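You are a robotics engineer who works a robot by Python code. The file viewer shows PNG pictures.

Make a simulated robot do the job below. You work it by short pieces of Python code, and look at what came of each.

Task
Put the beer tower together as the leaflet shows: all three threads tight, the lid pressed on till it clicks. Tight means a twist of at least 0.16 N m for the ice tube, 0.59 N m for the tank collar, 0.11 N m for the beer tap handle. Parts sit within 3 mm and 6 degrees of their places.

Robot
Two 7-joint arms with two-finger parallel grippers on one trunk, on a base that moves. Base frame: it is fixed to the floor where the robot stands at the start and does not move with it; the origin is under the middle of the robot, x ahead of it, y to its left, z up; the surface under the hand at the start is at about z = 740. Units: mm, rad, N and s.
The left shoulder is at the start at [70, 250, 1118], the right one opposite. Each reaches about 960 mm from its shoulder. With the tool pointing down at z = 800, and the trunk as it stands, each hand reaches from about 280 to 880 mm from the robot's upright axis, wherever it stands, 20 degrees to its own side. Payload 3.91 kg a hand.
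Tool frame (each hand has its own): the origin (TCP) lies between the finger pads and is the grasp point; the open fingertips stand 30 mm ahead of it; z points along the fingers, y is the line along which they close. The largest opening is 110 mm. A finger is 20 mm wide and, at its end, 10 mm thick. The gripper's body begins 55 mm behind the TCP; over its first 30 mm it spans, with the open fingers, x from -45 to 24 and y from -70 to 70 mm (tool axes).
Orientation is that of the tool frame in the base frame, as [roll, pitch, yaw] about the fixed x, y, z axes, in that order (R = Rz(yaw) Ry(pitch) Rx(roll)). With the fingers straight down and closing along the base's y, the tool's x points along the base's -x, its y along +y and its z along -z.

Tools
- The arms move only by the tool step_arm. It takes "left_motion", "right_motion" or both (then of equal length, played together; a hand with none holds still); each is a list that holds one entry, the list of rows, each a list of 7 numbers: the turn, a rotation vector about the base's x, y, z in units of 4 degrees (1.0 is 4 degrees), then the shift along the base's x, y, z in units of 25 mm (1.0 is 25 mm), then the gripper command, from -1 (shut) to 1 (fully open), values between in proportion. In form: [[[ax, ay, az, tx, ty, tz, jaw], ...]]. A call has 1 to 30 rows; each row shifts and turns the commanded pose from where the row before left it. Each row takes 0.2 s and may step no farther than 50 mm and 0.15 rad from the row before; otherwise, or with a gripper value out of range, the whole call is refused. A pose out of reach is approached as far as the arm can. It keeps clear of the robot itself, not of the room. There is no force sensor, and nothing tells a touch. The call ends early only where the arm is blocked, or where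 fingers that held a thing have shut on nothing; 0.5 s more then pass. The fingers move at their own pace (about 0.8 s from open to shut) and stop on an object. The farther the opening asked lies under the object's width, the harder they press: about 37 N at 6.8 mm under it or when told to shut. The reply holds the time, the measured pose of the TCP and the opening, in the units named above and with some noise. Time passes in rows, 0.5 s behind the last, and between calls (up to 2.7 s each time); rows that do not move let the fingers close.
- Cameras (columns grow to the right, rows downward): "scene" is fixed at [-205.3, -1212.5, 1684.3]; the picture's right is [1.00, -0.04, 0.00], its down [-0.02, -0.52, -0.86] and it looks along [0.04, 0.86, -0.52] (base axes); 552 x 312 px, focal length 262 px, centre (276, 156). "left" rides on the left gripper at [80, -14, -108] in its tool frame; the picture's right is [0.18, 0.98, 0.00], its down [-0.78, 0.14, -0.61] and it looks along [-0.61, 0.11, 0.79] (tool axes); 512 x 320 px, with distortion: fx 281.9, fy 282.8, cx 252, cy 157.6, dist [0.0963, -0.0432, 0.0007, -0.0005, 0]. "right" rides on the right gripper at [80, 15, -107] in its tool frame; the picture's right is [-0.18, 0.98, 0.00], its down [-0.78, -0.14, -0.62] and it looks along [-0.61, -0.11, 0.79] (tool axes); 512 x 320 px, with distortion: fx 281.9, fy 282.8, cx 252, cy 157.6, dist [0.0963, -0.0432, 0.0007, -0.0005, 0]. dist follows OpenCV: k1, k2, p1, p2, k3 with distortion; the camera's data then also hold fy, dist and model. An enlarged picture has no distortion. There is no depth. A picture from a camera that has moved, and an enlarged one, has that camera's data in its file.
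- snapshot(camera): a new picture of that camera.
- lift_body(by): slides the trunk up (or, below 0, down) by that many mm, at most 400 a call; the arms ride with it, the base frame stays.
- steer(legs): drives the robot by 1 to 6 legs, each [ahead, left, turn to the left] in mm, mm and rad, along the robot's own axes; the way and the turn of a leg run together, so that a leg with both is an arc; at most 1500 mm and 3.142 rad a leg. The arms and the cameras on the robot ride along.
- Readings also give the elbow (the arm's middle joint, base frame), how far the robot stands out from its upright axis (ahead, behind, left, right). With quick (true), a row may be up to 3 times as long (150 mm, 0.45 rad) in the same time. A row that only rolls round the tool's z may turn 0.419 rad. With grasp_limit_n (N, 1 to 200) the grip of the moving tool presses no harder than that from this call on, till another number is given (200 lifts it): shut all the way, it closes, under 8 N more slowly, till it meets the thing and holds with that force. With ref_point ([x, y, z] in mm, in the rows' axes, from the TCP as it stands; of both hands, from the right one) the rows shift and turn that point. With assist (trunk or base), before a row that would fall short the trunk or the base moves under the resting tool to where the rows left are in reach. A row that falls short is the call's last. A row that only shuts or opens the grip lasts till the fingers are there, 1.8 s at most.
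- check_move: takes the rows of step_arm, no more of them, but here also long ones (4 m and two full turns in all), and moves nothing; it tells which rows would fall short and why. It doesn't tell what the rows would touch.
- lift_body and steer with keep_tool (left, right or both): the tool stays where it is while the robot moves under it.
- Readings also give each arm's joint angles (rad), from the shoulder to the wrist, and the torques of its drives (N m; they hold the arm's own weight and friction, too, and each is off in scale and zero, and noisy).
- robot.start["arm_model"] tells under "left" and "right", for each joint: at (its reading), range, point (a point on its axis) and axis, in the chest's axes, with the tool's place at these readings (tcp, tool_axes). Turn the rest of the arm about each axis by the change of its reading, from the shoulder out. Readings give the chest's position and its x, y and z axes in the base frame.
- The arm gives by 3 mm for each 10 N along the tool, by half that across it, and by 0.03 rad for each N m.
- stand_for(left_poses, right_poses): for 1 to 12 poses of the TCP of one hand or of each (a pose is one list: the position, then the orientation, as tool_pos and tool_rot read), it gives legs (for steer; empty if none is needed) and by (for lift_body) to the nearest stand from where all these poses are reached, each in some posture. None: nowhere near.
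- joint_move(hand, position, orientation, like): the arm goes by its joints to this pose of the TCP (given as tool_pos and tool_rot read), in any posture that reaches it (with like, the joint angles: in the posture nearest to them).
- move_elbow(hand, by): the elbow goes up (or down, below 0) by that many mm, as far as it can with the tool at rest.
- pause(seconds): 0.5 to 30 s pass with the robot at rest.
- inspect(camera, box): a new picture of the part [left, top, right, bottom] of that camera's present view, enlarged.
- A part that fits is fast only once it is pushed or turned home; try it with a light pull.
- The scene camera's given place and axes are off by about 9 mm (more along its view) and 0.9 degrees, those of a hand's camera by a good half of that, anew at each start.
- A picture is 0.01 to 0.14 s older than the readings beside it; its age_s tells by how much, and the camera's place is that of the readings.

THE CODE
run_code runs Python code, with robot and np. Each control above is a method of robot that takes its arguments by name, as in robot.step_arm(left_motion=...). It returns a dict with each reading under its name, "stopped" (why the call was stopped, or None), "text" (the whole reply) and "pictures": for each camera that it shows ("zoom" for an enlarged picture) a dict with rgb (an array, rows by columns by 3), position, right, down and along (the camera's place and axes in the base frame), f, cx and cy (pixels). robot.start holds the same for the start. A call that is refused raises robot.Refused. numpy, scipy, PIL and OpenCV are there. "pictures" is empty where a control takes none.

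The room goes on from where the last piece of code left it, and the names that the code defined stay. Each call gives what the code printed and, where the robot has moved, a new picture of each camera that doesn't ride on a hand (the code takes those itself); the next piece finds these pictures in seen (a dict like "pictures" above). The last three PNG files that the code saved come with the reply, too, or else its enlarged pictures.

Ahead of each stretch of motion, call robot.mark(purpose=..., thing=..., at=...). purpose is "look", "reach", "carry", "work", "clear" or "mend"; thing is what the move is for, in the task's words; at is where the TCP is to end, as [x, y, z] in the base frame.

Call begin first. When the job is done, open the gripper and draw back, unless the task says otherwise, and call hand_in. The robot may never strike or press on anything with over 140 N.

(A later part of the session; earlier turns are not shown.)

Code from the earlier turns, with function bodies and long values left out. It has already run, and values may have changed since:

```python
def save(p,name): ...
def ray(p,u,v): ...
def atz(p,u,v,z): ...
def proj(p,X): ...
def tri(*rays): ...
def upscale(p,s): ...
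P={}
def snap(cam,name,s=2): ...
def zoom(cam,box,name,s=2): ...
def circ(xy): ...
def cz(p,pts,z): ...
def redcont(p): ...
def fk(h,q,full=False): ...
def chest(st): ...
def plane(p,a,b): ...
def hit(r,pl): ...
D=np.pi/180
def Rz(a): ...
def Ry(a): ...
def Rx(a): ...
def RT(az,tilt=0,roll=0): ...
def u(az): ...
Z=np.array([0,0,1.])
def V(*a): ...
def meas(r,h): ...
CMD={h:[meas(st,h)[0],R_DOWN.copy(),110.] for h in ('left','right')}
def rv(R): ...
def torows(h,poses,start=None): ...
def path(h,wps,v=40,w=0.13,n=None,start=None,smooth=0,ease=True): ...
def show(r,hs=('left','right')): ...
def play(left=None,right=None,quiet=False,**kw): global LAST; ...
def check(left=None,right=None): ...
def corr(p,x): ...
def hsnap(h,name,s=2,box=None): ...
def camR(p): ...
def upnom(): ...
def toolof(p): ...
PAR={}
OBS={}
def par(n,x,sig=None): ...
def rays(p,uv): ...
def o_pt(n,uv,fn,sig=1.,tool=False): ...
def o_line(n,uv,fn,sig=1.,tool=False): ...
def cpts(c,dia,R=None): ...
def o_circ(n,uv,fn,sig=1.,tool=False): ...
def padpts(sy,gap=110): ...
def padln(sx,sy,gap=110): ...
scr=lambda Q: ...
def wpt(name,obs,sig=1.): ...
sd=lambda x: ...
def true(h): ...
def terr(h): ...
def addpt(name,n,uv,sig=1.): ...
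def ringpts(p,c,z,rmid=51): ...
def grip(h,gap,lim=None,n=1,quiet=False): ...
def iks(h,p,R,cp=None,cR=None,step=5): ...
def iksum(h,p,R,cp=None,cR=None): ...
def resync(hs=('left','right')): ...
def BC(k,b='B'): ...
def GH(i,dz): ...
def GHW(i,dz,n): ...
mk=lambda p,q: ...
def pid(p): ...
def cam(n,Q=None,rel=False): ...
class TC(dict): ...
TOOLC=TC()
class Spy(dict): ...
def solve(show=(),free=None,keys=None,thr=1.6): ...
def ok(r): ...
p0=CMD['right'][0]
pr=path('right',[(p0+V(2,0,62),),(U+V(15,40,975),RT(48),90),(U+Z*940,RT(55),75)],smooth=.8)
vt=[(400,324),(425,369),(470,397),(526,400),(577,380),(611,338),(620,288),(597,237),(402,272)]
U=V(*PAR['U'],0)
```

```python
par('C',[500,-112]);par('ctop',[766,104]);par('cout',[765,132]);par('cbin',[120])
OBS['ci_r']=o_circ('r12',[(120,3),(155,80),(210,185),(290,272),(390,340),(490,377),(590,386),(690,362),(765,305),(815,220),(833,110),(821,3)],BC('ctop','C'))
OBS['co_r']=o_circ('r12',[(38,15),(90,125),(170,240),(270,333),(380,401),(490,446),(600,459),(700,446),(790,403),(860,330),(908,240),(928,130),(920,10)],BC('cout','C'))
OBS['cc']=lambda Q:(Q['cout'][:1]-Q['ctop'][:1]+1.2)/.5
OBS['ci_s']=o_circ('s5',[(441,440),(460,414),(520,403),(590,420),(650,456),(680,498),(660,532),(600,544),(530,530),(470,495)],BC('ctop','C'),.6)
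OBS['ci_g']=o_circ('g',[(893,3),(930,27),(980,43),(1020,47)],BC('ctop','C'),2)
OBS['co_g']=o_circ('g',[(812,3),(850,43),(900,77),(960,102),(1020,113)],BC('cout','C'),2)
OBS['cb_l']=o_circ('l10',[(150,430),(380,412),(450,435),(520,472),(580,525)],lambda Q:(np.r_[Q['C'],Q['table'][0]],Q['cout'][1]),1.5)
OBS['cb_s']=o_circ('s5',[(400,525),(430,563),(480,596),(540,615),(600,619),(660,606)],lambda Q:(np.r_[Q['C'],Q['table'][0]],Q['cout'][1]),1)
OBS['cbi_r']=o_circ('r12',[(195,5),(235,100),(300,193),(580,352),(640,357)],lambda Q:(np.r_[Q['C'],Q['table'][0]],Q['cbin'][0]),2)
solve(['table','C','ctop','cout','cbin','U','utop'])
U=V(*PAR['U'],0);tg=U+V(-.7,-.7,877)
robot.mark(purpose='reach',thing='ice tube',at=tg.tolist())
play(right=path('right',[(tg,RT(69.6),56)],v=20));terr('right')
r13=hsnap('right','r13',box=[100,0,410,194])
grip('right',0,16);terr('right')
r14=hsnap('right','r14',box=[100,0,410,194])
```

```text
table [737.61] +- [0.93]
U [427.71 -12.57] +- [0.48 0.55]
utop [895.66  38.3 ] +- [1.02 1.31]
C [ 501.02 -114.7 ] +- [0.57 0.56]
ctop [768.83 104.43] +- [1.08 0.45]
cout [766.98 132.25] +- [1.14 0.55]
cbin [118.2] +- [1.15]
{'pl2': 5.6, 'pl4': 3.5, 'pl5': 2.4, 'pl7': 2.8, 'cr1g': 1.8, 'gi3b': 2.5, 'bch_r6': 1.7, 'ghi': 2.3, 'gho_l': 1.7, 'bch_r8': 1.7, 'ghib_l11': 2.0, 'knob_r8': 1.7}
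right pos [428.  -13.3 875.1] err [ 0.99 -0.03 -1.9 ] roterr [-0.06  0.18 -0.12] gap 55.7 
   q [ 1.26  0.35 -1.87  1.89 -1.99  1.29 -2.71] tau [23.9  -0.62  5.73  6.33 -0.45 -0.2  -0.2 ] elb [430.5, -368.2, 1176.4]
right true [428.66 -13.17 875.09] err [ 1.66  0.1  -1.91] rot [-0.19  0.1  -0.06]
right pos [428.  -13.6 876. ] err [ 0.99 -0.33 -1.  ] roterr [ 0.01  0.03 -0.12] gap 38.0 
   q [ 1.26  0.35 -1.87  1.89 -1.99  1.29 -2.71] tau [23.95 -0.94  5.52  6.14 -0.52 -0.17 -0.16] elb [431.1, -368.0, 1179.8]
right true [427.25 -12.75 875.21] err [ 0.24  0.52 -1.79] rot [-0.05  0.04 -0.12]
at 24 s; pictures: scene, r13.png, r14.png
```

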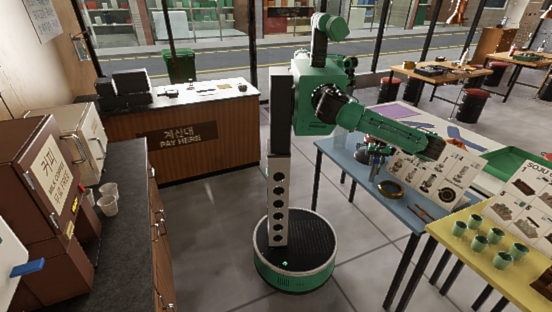

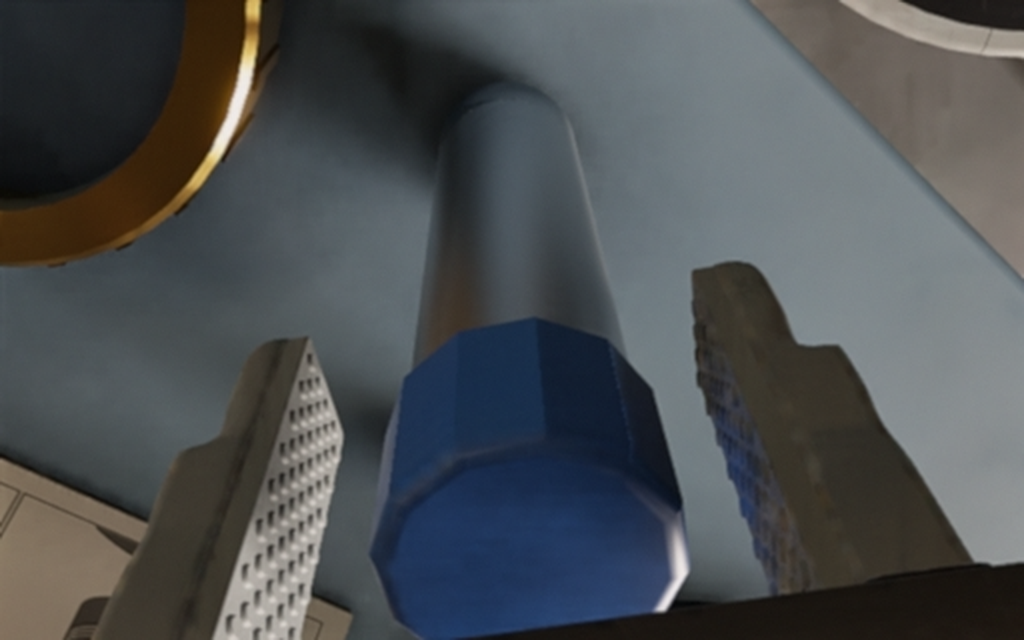

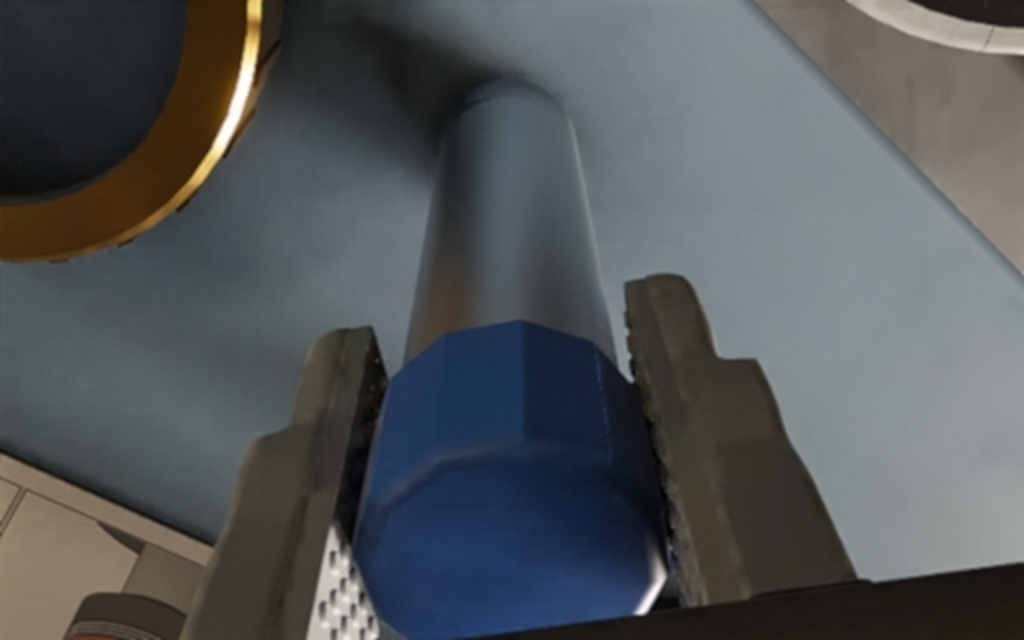

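```python
B=V(*PAR['B'],0);p0=CMD['right'][0];tg=B+V(-1,-1.5,1068)
pr=path('right',[(p0+V(0,0,90),),(V(470,120,1095),RT(65)),(tg+Z*25,RT(62)),(tg,)],smooth=.9)
if ok(check(right=pr)):
    robot.mark(purpose='carry',thing='ice tube',at=tg.tolist())
    play(right=pr);terr('right')
    r15=hsnap('right','r15',box=[170,0,340,106]);l14=hsnap('left','l14',box=[175,118,325,212]);s7=zoom('scene',[330,112,422,164],'s7')
```

```text
every row is in reach
right pos [ 508.1  228.6 1066.1] err [ 2.75 -1.16 -1.9 ] roterr [0.14 0.03 0.2 ] gap 38.0 
   q [ 1.51 -0.23 -1.61  1.26 -1.61  1.52 -2.74] tau [26.66 -1.94  7.09  1.26 -0.52 -0.05 -0.21] elb [450.2, -141.5, 1276.5]
right true [ 507.54  228.25 1066.86] err [ 2.19 -1.51 -1.14] rot [0.04 0.1  0.07]
at 27 s; pictures: scene, r15.png, l14.png, s7.png
```

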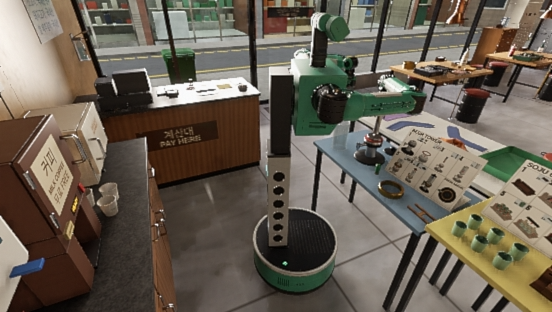

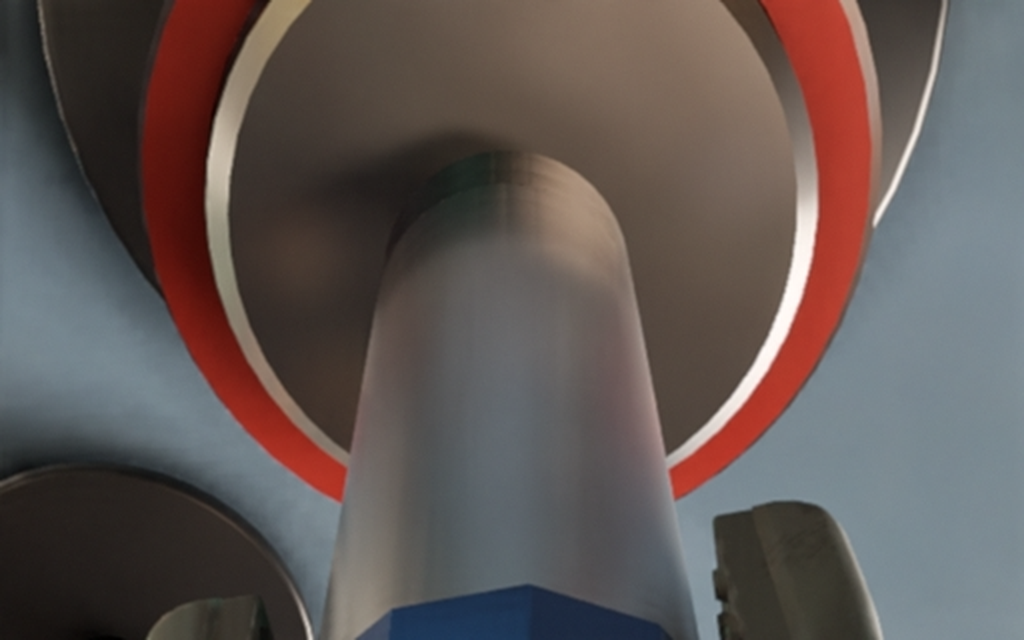

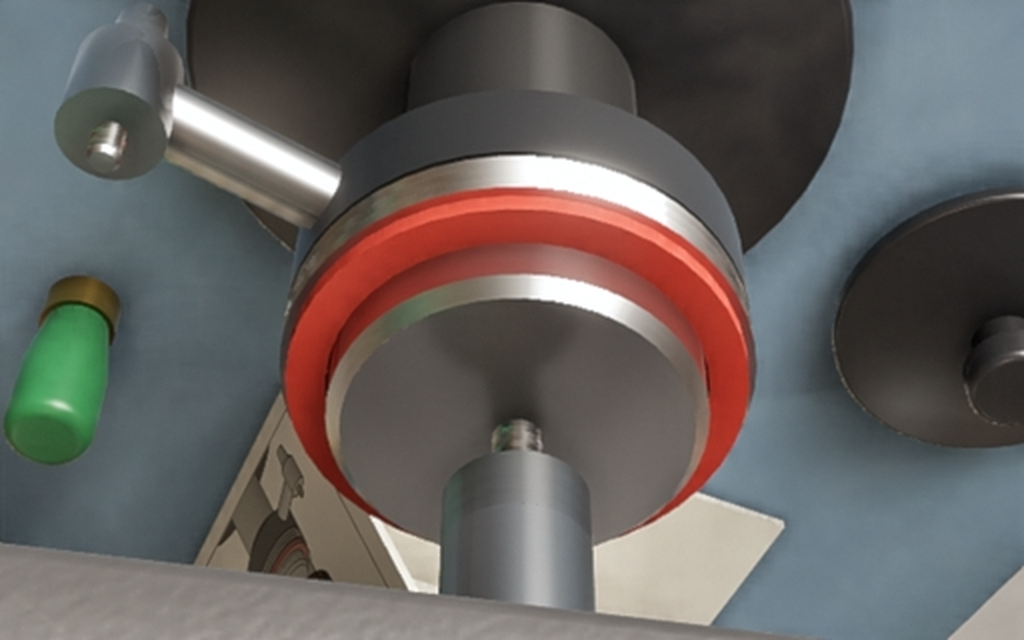

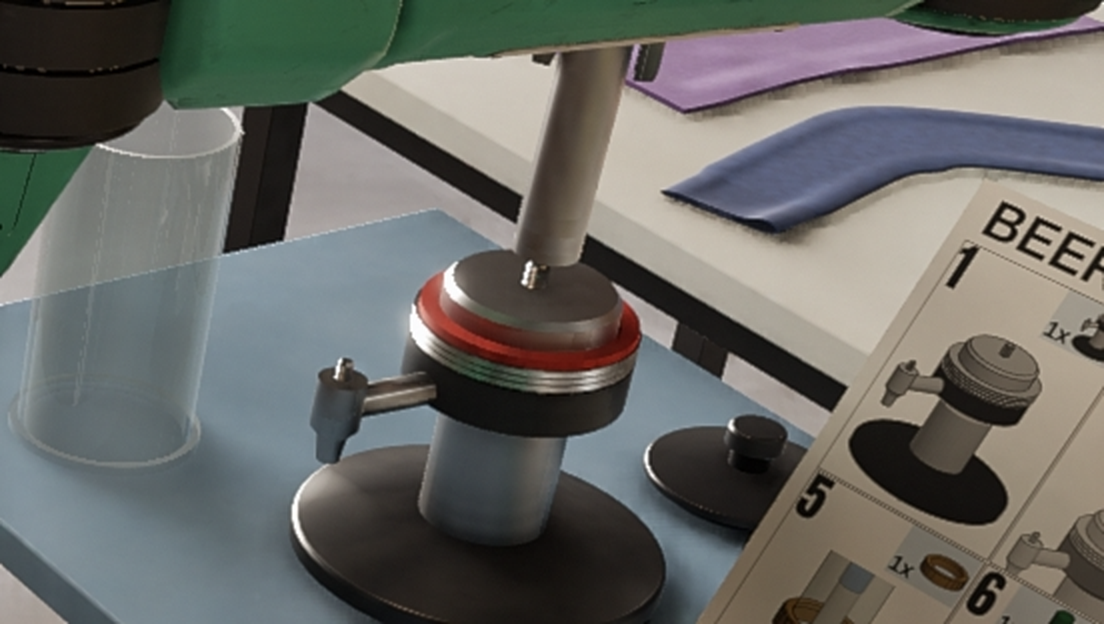

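```python
OBS['btop_r15']=o_circ('r15',[(309,3),(258,80),(232,170),(236,250),(263,340),(310,413),(345,450),(675,450),(730,397),(778,310),(797,210),(785,115),(750,38),(722,3)],BC('btop'))
OBS['bch_r15']=o_circ('r15',[(268,3),(225,85),(206,180),(214,265),(245,350),(295,422),(340,461),(680,462),(740,408),(795,318),(818,210),(806,105),(775,28)],BC('bch'))
OBS['btop_l14']=o_circ('l14',[(363,368),(423,320),(523,300),(603,317),(668,362),(681,492),(611,541),(421,538),(361,499)],BC('btop'))
OBS['bch_l14']=o_circ('l14',[(326,410),(347,350),(422,293),(522,273),(612,292),(677,342),(709,420)],BC('bch'))
OBS['stud_s7']=o_pt('s7',(533,285),lambda Q:np.r_[Q['B'],Q['btop'][0]],.6)
par('ue',[508,229,929]);par('ua',[0,0],[.02,.02])
UA=lambda Q:(Q['ue'],np.r_[Q['ua'],1],Q['ud'][0]/2);UE=lambda Q:(Q['ue'],Q['ud'][0])
OBS['ue1']=o_line('r15',[(381,280),(352,450),(323,630),(629,260),(666,450),(697,620)],UA)
OBS['ue2']=o_circ('r15',[(425,182),(460,158),(505,149),(550,158),(590,182),(618,220)],UE)
OBS['ue3']=o_line('l14',[(442,520),(441,590),(592,520),(595,600)],UA)
OBS['ue4']=o_circ('l14',[(452,478),(480,457),(517,450),(555,458),(582,480)],UE)
OBS['ue5']=o_line('s7',[(516,235),(560,60),(584,250),(627,60)],UA,.6)
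OBS['ue6']=o_circ('s7',[(525,259),(550,266),(572,264)],UE,.6)
solve(['left','right','B','btop','stud','ue','ua','table'])
tp,tR=TOOLC['r15'];print(tp,tR.T@(PAR['ue']-tp),PAR['ue'][:2]-PAR['B'])
```

```text
left [-0.29 -0.21  0.54 -1.65 -0.25  0.67] +- [0.07 0.07 0.06 0.21 0.4  0.47]
right [-0.11  0.5   0.41 -2.3   5.53  5.85] +- [0.07 0.07 0.06 0.18 0.39 0.46]
B [506.18 231.29] +- [0.36 0.34]
btop [908.08  83.54] +- [0.72 0.2 ]
stud [920.93   9.78] +- [0.74 0.09]
table [737.55] +- [0.92]
ue [507.35 230.31 928.47] +- [0.38 0.37 0.78]
ua [ 0.01 -0.01] +- [0. 0.]
{'pl2': 5.6, 'pl4': 3.3, 'pl5': 2.4, 'pl7': 2.7, 'cr1g': 1.8, 'gi3b': 2.5, 'bch_r6': 1.7, 'ghi': 2.4, 'gho_l': 1.7, 'bch_r8': 1.8, 'ghib_l11': 2.0, 'knob_r8': 1.7}
[ 508.62  228.19 1066.56] [ -1.22   1.95 138.09] [ 1.16 -0.98]
at 27 s; pictures: none, as the robot has not moved
```

```python
p0=CMD['right'][0];tg=p0+V(-1.5,1.6,-16)
robot.mark(purpose='carry',thing='ice tube',at=tg.tolist())
play(right=path('right',[(p0+V(-1.4,1.4,-4),),(tg,)],v=5));terr('right')
l15=hsnap('left','l15',box=[175,118,325,212]);s8=zoom('scene',[330,112,422,164],'s8')
```

```text
right pos [ 507.2  231.2 1052. ] err [ 3.35 -0.16  0.  ] roterr [ 0.03 -0.18  0.2 ] gap 38.0 
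   q [ 1.5  -0.23 -1.63  1.26 -1.63  1.5  -2.73] tau [27.16 -3.34  6.73  2.77 -0.21 -0.23 -0.12] elb [454.7, -140.0, 1267.4]
right true [ 506.05  231.19 1053.05] err [ 2.21 -0.17  1.05] rot [-0.04 -0.13  0.08]
at 29 s; pictures: scene, l15.png, s8.png
```

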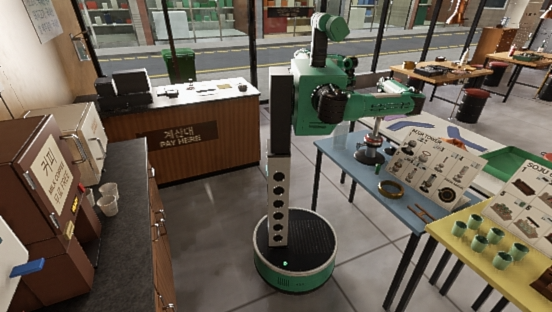

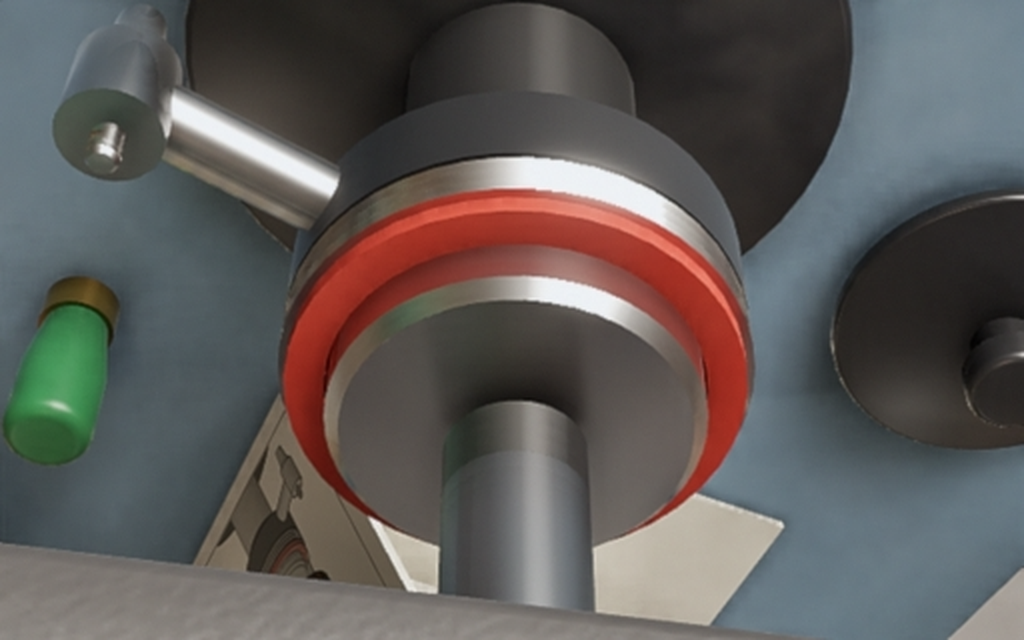

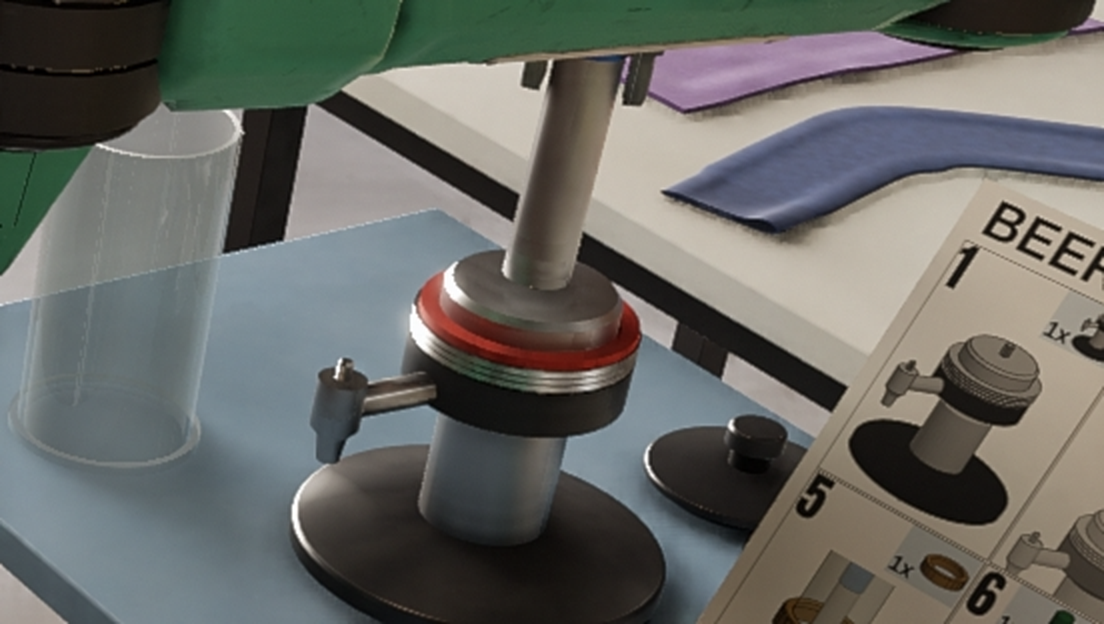

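```python
p0=CMD['right'][0];tg=p0+V(0,0,-5.5)
robot.mark(purpose='work',thing='ice tube',at=tg.tolist())
play(right=path('right',[(tg,)],v=4));terr('right')
l16=hsnap('left','l16',box=[175,118,325,212])
```

```text
right pos [ 505.2  230.5 1050.6] err [ 1.35 -0.86  4.1 ] roterr [ 0.08 -0.21  0.2 ] gap 38.0 
   q [ 1.5  -0.23 -1.63  1.26 -1.63  1.5  -2.73] tau [22.45 -2.23  4.51  2.2  -0.4  -0.74 -0.07] elb [453.2, -138.7, 1267.8]
right true [ 504.6   230.26 1051.31] err [ 0.75 -1.1   4.81] rot [-0.05 -0.22  0.19]
at 29 s; pictures: scene, l16.png
```

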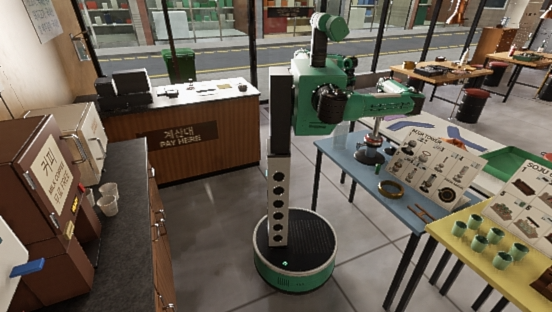

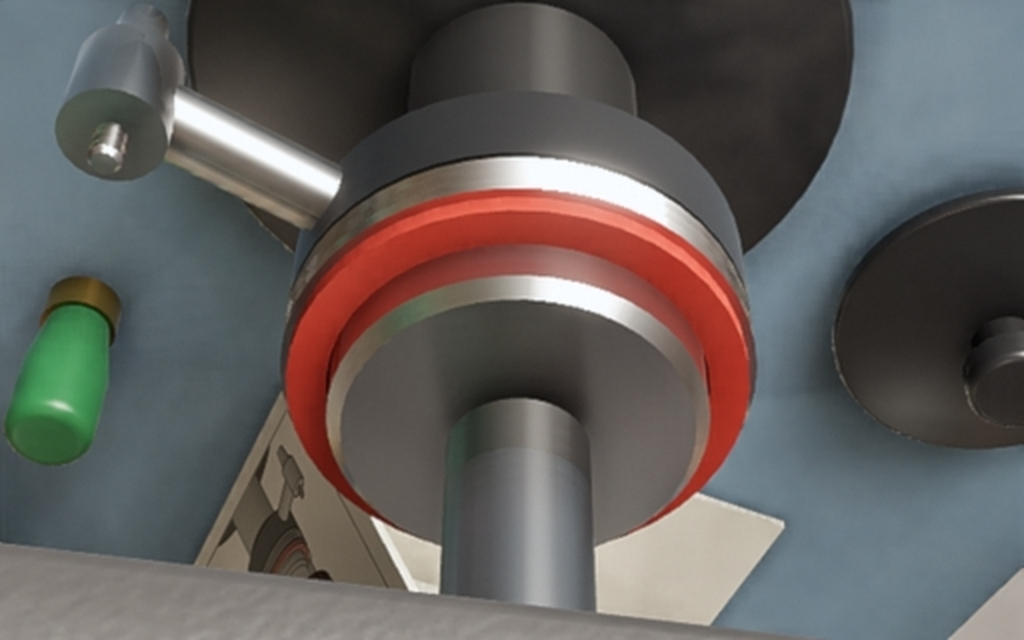

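```python
def spin(h,deg,step=15,dz=0):
    p,R,g=CMD[h];n=int(np.ceil(abs(deg)/step))
    return [(p+Z*dz*(i+1)/n,Rz(deg*(i+1)/n)@R,g) for i in range(n)]
check(right=spin('right',-320))
play(right=spin('right',-210));terr('right')
l17=hsnap('left','l17',box=[175,118,325,212]);r16=hsnap('right','r16',box=[100,0,410,194])
```

```text
every row is in reach
right pos [ 505.7  231.8 1049.8] err [1.85 0.44 3.3 ] roterr [-0.15  0.18  0.2 ] gap 37.8 
   q [ 1.4  -0.23 -1.53  1.25 -1.75  1.59  0.92] tau [22.83 -4.81  5.03  4.32 -0.04 -0.4  -0.09] elb [450.6, -140.1, 1236.3]
right true [ 505.39  231.32 1049.74] err [ 1.54 -0.03  3.24] rot [-0.08  0.17  0.41]
at 33 s; pictures: scene, l17.png, r16.png
```

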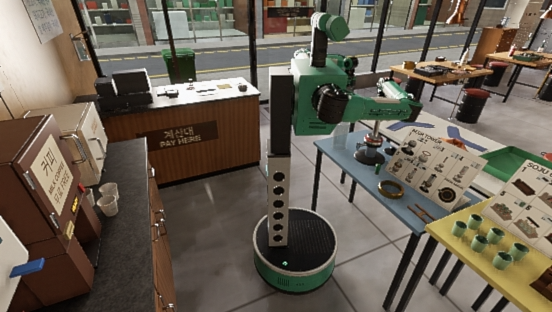

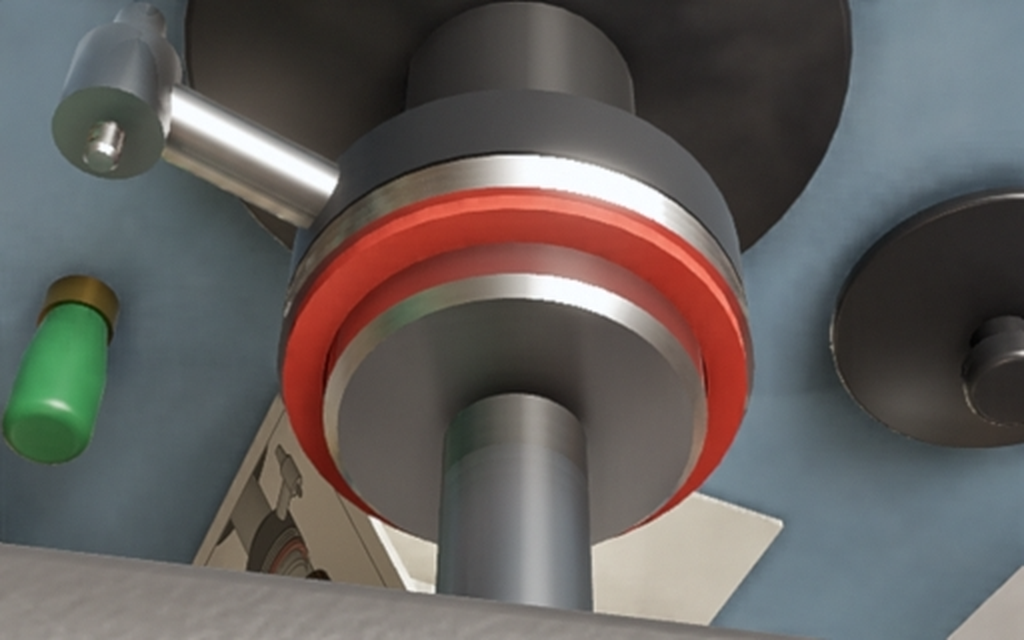

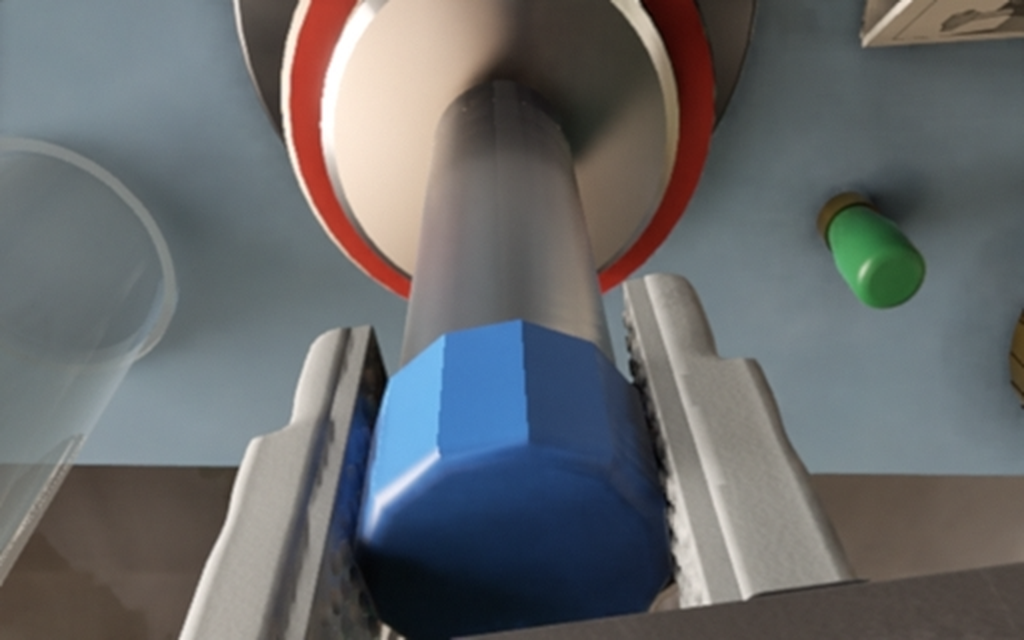

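```python
for i in range(2):
    r=play(right=spin('right',-56,dz=-.3))
    if r['right_joint torques'][6]>.15:break
terr('right')
l18=hsnap('left','l18',box=[175,118,325,212]);r17=hsnap('right','r17',box=[100,0,410,194])
```

```text
right pos [ 505.7  231.4 1049.5] err [1.85 0.04 3.3 ] roterr [0.08 0.09 0.11] gap 37.8 
   q [ 1.36 -0.24 -1.48  1.26 -1.81  1.64  1.89] tau [23.19 -4.82  4.97  5.62 -0.09 -0.32 -0.08] elb [447.7, -136.6, 1220.2]
right pos [ 505.5  230.7 1048.6] err [ 1.65 -0.66  2.7 ] roterr [0.16 0.06 0.13] gap 38.0 
   q [ 1.32 -0.24 -1.42  1.26 -1.87  1.68  2.86] tau [21.96 -5.75  4.12  5.46 -0.15 -0.21 -0.06] elb [445.0, -137.9, 1205.6]
right true [ 503.88  230.58 1048.32] err [ 0.03 -0.78  2.42] rot [0.24 0.21 0.13]
at 35 s; pictures: scene, l18.png, r17.png
```

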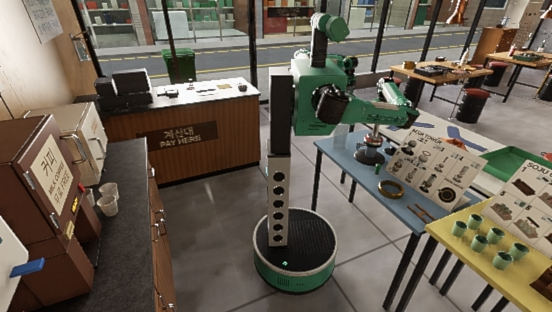

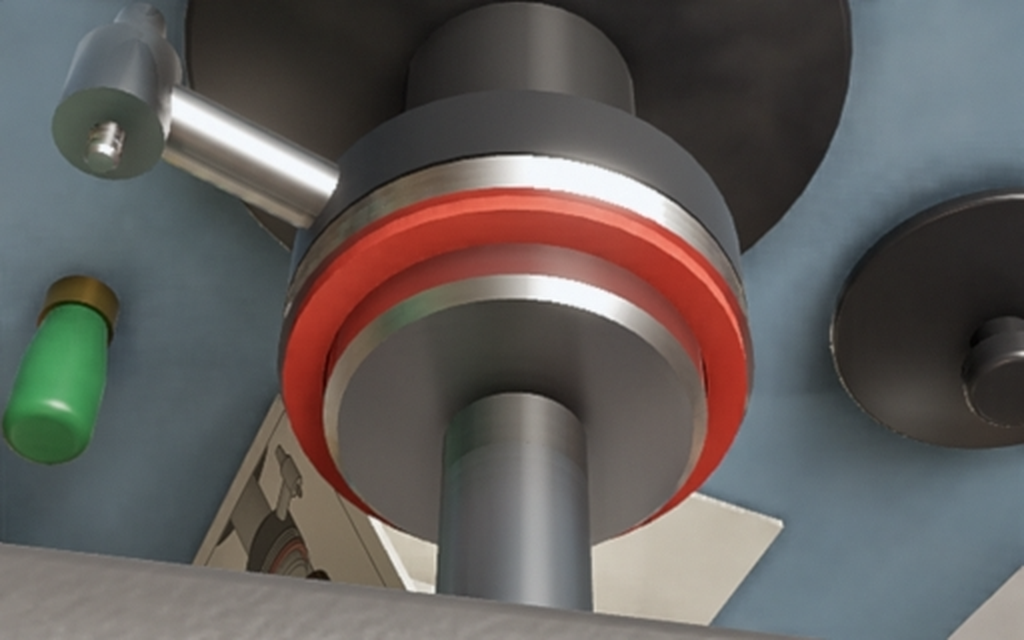

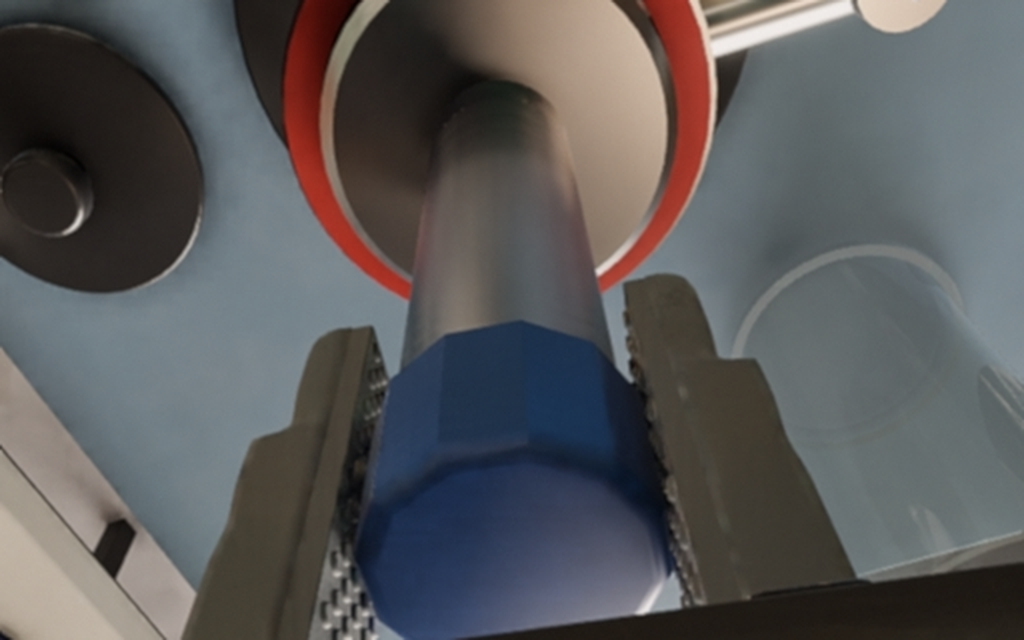

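```python
print([(z,proj(cam('l14'),B+Z*z+17*u(130))[0]) for z in (928.5,913,911,908)])
grip('right',56,quiet=True)
back=spin('right',330,22)
if ok(check(right=back)):
    play(right=back)
    grip('right',0,16)
    tot=0
    for d in (60,45,45,45,45,45,45):
        r=play(right=spin('right',-d,dz=-d/360*2.5),quiet=True);tot+=d
        print(tot,r['right_joint torques'][6],r['right_tool_pos'],r['right_finger_gap'],rv(meas(r,'right')[1]@CMD['right'][1].T)/D)
        if r['right_joint torques'][6]>.08 or r['stopped']:break
l19=hsnap('left','l19',box=[175,118,325,212]);r18=hsnap('right','r18',box=[100,0,410,194])
```

```text
[(928.5, array([530.42, 447.11])), (913, array([530.31, 399.84])), (911, array([530.3 , 393.93])), (908, array([530.28, 385.14]))]
every row is in reach
right pos [ 504.5  231.4 1046.1] err [0.65 0.04 0.2 ] roterr [0.14 0.05 0.45] gap 56.1 
   q [ 1.49 -0.23 -1.64  1.26 -1.63  1.5  -2.88] tau [26.3  -2.52  6.21  1.47 -0.45 -0.01 -0.11] elb [453.4, -135.6, 1266.2]
right pos [ 505.3  232.2 1045.7] err [ 1.45  0.84 -0.2 ] roterr [-0.13  0.33  0.11] gap 38.3 
   q [ 1.49 -0.23 -1.64  1.25 -1.63  1.5  -2.87] tau [25.6  -2.76  6.67  3.45 -0.1  -0.25 -0.11] elb [453.4, -135.6, 1266.2]
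60 -0.13 [505.2, 232.3, 1045.3] 38.3 [-0.07  0.22  0.29]
105 -0.15 [505.8, 232.5, 1044.7] 38.3 [-0.02 -0.19 -0.1 ]
150 -0.07 [506.0, 232.6, 1044.5] 38.3 [-0.23 -0.01  0.1 ]
195 -0.11 [506.2, 232.6, 1044.3] 38.3 [-0.03  0.06  0.  ]
240 -0.07 [506.1, 231.2, 1043.8] 38.3 [-0.04  0.05 -0.2 ]
285 -0.03 [506.1, 231.0, 1043.5] 38.3 [ 0.14  0.04 -0.01]
330 -0.07 [505.9, 231.0, 1043.3] 38.3 [-0.12  0.01 -0.16]
at 48 s; pictures: scene, l19.png, r18.png
```

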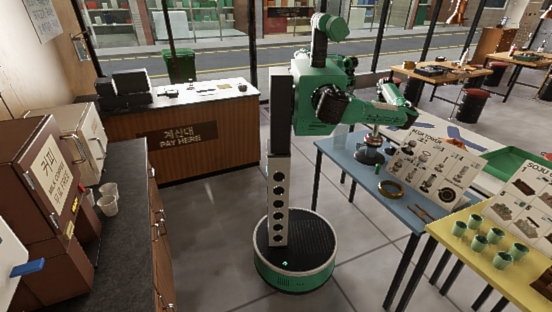

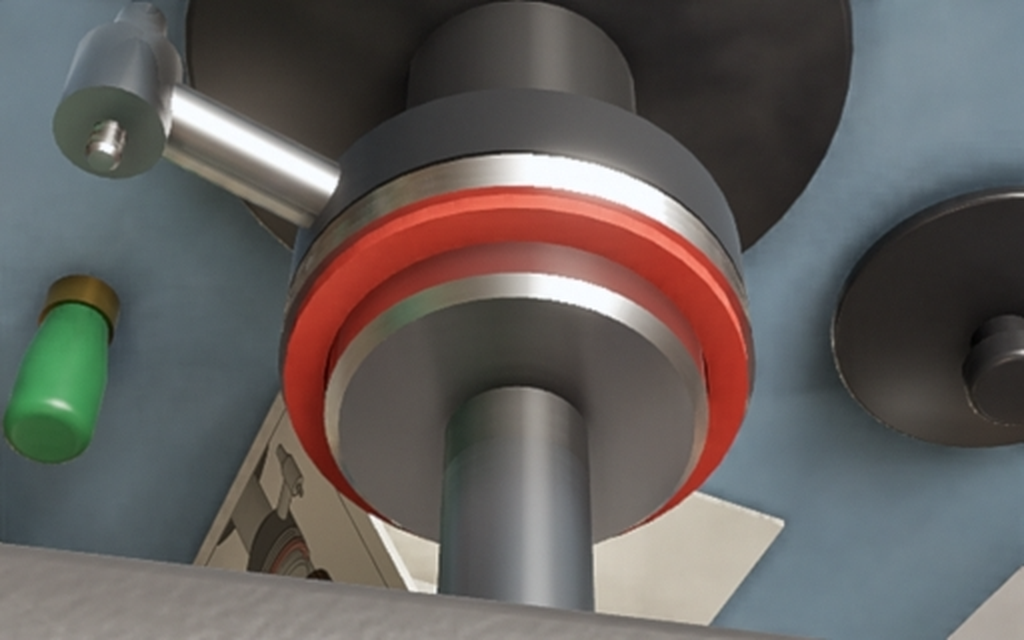

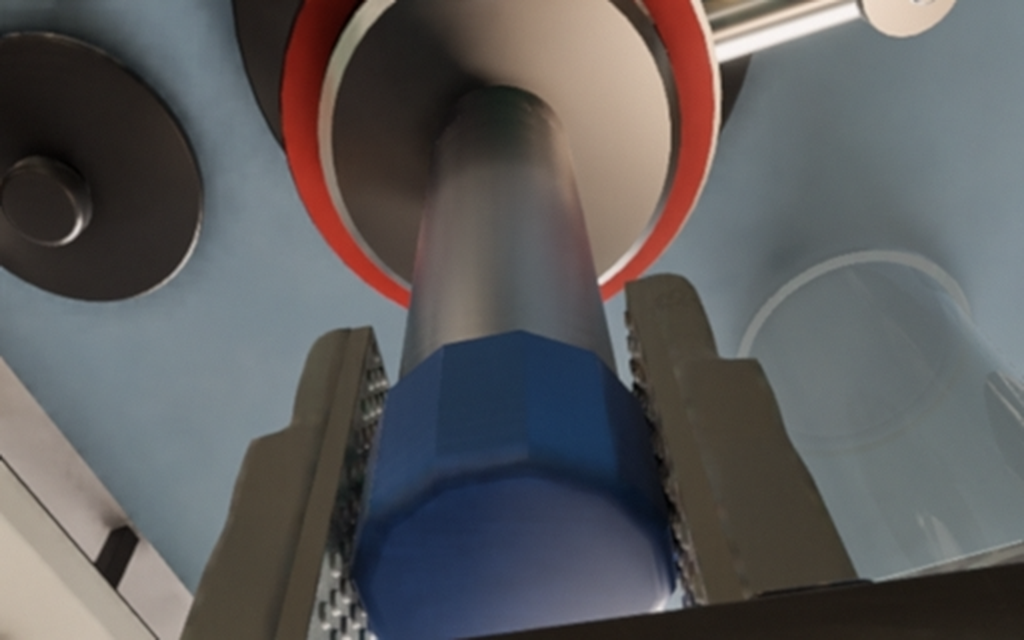

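```python
grip('right',56,quiet=True)
play(right=spin('right',240,22),quiet=True)
grip('right',0,16)
tot=0
for d in (30,)*8:
    r=play(right=spin('right',-d,step=10,dz=-.5 if tot<120 else -.2),quiet=True);tot+=d
    print(tot,r['right_joint torques'][6],r['right_tool_pos'],r['right_finger_gap'],rv(meas(r,'right')[1]@CMD['right'][1].T)/D)
    if r['right_joint torques'][6]>.05 or r['stopped']:break
l20=hsnap('left','l20',box=[175,118,325,212]);r19=hsnap('right','r19',box=[100,0,410,194])
```

```text
right pos [ 504.1  230.8 1043.9] err [ 0.25 -0.56  0.29] roterr [-0.09  0.03  0.14] gap 38.2 
   q [ 1.46 -0.23 -1.61  1.26 -1.67  1.52 -1.3 ] tau [26.04 -1.15  5.58  1.9  -0.54  0.4  -0.16] elb [452.0, -140.0, 1257.0]
30 -0.12 [504.4, 231.2, 1043.8] 38.2 [-0.05  0.15  0.12]
60 -0.13 [504.6, 232.6, 1042.9] 38.2 [-0.02  0.09 -0.19]
90 -0.11 [505.1, 232.5, 1042.8] 38.2 [0.19 0.03 0.07]
120 -0.15 [506.6, 232.0, 1043.3] 38.2 [-0.05  0.11 -0.06]
150 -0.11 [506.8, 231.6, 1043.2] 38.2 [ 0.04 -0.05 -0.03]
180 -0.1 [506.1, 229.8, 1043.0] 38.2 [ 0.01 -0.07 -0.23]
210 -0.13 [505.8, 229.4, 1042.8] 38.2 [-0.03 -0.14  0.04]
240 -0.09 [505.9, 231.1, 1041.9] 38.2 [ 0.15 -0.18 -0.16]
at 61 s; pictures: scene, l20.png, r19.png
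```

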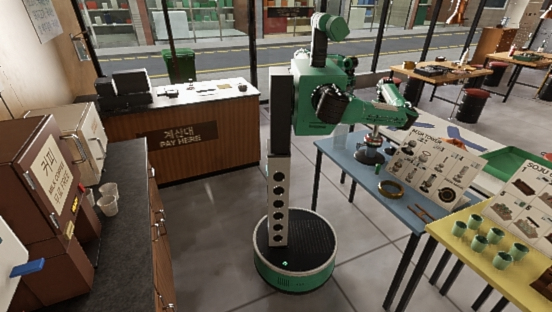

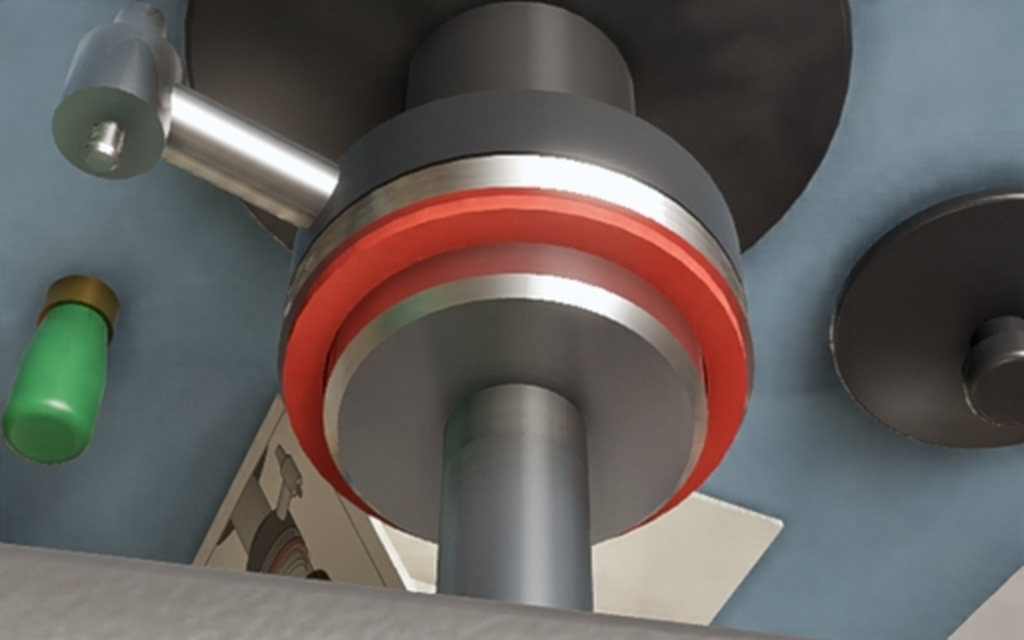

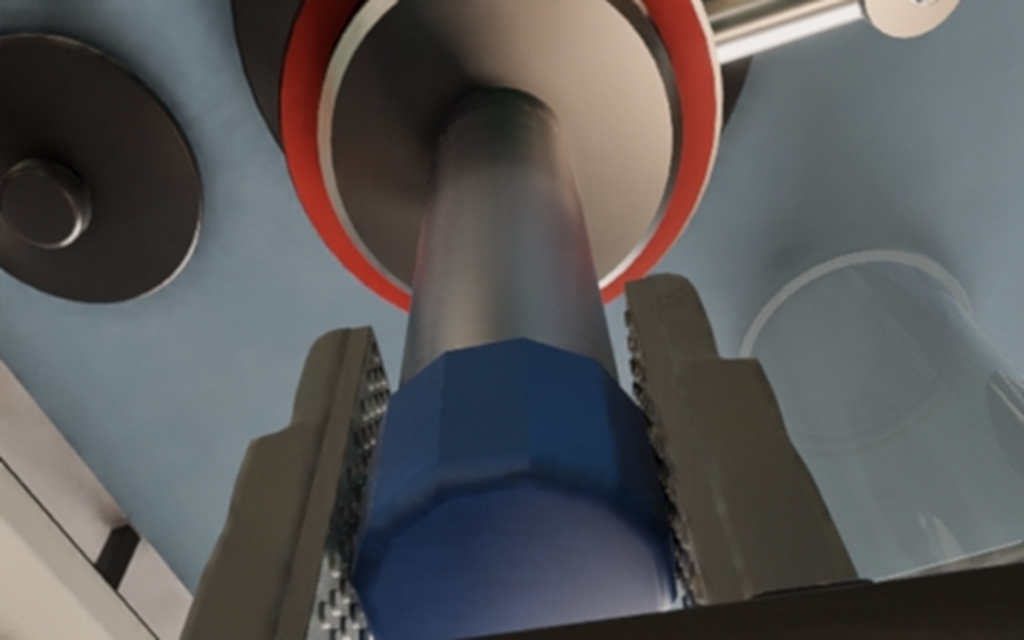

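```python
from scipy.ndimage import gaussian_filter1d
def edge(n,x0,x1,y0,y1):
    pr=P[n]['rgb'][:,x0:x1].astype(float).mean((1,2));g_=np.abs(gaussian_filter1d(pr,1.2,order=1));i=y0+np.argmax(g_[y0:y1])
    return i+.5*(g_[i-1]-g_[i+1])/(g_[i-1]-2*g_[i]+g_[i+1])
for n in ('l15','l16','l17','l18','l19','l20'):
    a_=edge(n,518,532,290,310);b_=edge(n,518,532,372,412);print(n,round(a_,2),round(b_,2),round((b_-a_)/2.95,2))
l21=hsnap('left','l21',box=[210,150,295,203]);s9=zoom('scene',[345,115,405,149],'s9')
```

```text
l15 300.02 400.68 34.12
l16 299.19 398.0 33.49
l17 297.76 393.85 32.57
l18 298.53 392.8 31.96
l19 296.95 386.64 30.41
l20 297.7 384.3 29.36
at 61 s; pictures: l21.png, s9.png
```

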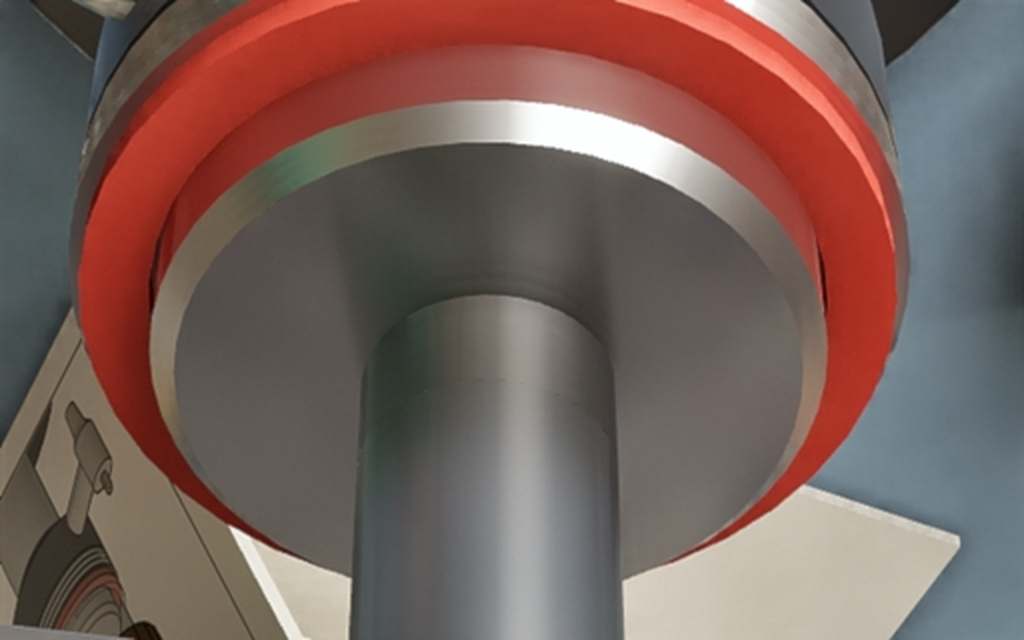

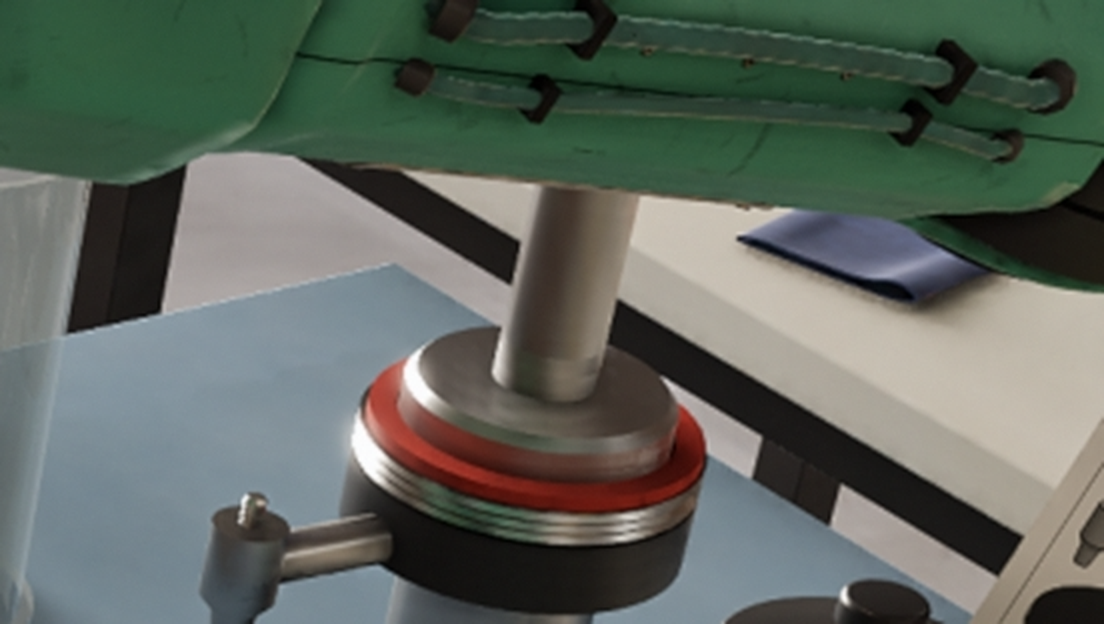

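```python
print((proj(cam('l14'),B+Z*908+17*u(130))[0,1]-proj(cam('l14'),B+Z*908+41.8*u(130))[0,1])/2.95)
grip('right',56,quiet=True)
play(right=spin('right',330,22,dz=3),quiet=True)
grip('right',0,16)
tot=0
for d in (33,)*10:
    r=play(right=spin('right',-d,step=11,dz=-.25),quiet=True);tot+=d
    print(tot,r['right_joint torques'][6],r['right_tool_pos'],r['right_finger_gap'],rv(meas(r,'right')[1]@CMD['right'][1].T)/D)
    if r['right_joint torques'][6]>.05 or r['stopped']:break
l22=hsnap('left','l22',box=[175,118,325,212]);r20=hsnap('right','r20',box=[100,0,410,194])
```

```text
27.887854317624274
right pos [ 507.   232.6 1042.9] err [ 3.15  1.24 -0.91] roterr [ 0.09  0.25 -0.01] gap 38.3 
   q [ 1.48 -0.24 -1.64  1.25 -1.64  1.5  -2.88] tau [26.04 -1.12  5.85  2.2  -0.38  0.29 -0.2 ] elb [451.9, -135.8, 1262.4]
33 -0.14 [507.5, 232.1, 1042.7] 37.9 [ 0.13  0.17 -0.07]
66 -0.19 [505.9, 231.8, 1042.5] 37.9 [ 0.2   0.07 -0.07]
99 -0.13 [505.6, 230.5, 1042.5] 37.9 [ 0.15 -0.15  0.03]
132 -0.15 [505.2, 229.9, 1041.3] 37.9 [-0.13 -0.37  0.03]
165 -0.06 [505.3, 230.0, 1041.6] 38.1 [-0.41 -0.06  0.03]
198 0.12 [504.4, 230.8, 1042.0] 38.7 [-0.07  0.01  0.48]
at 72 s; pictures: scene, l22.png, r20.png
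```

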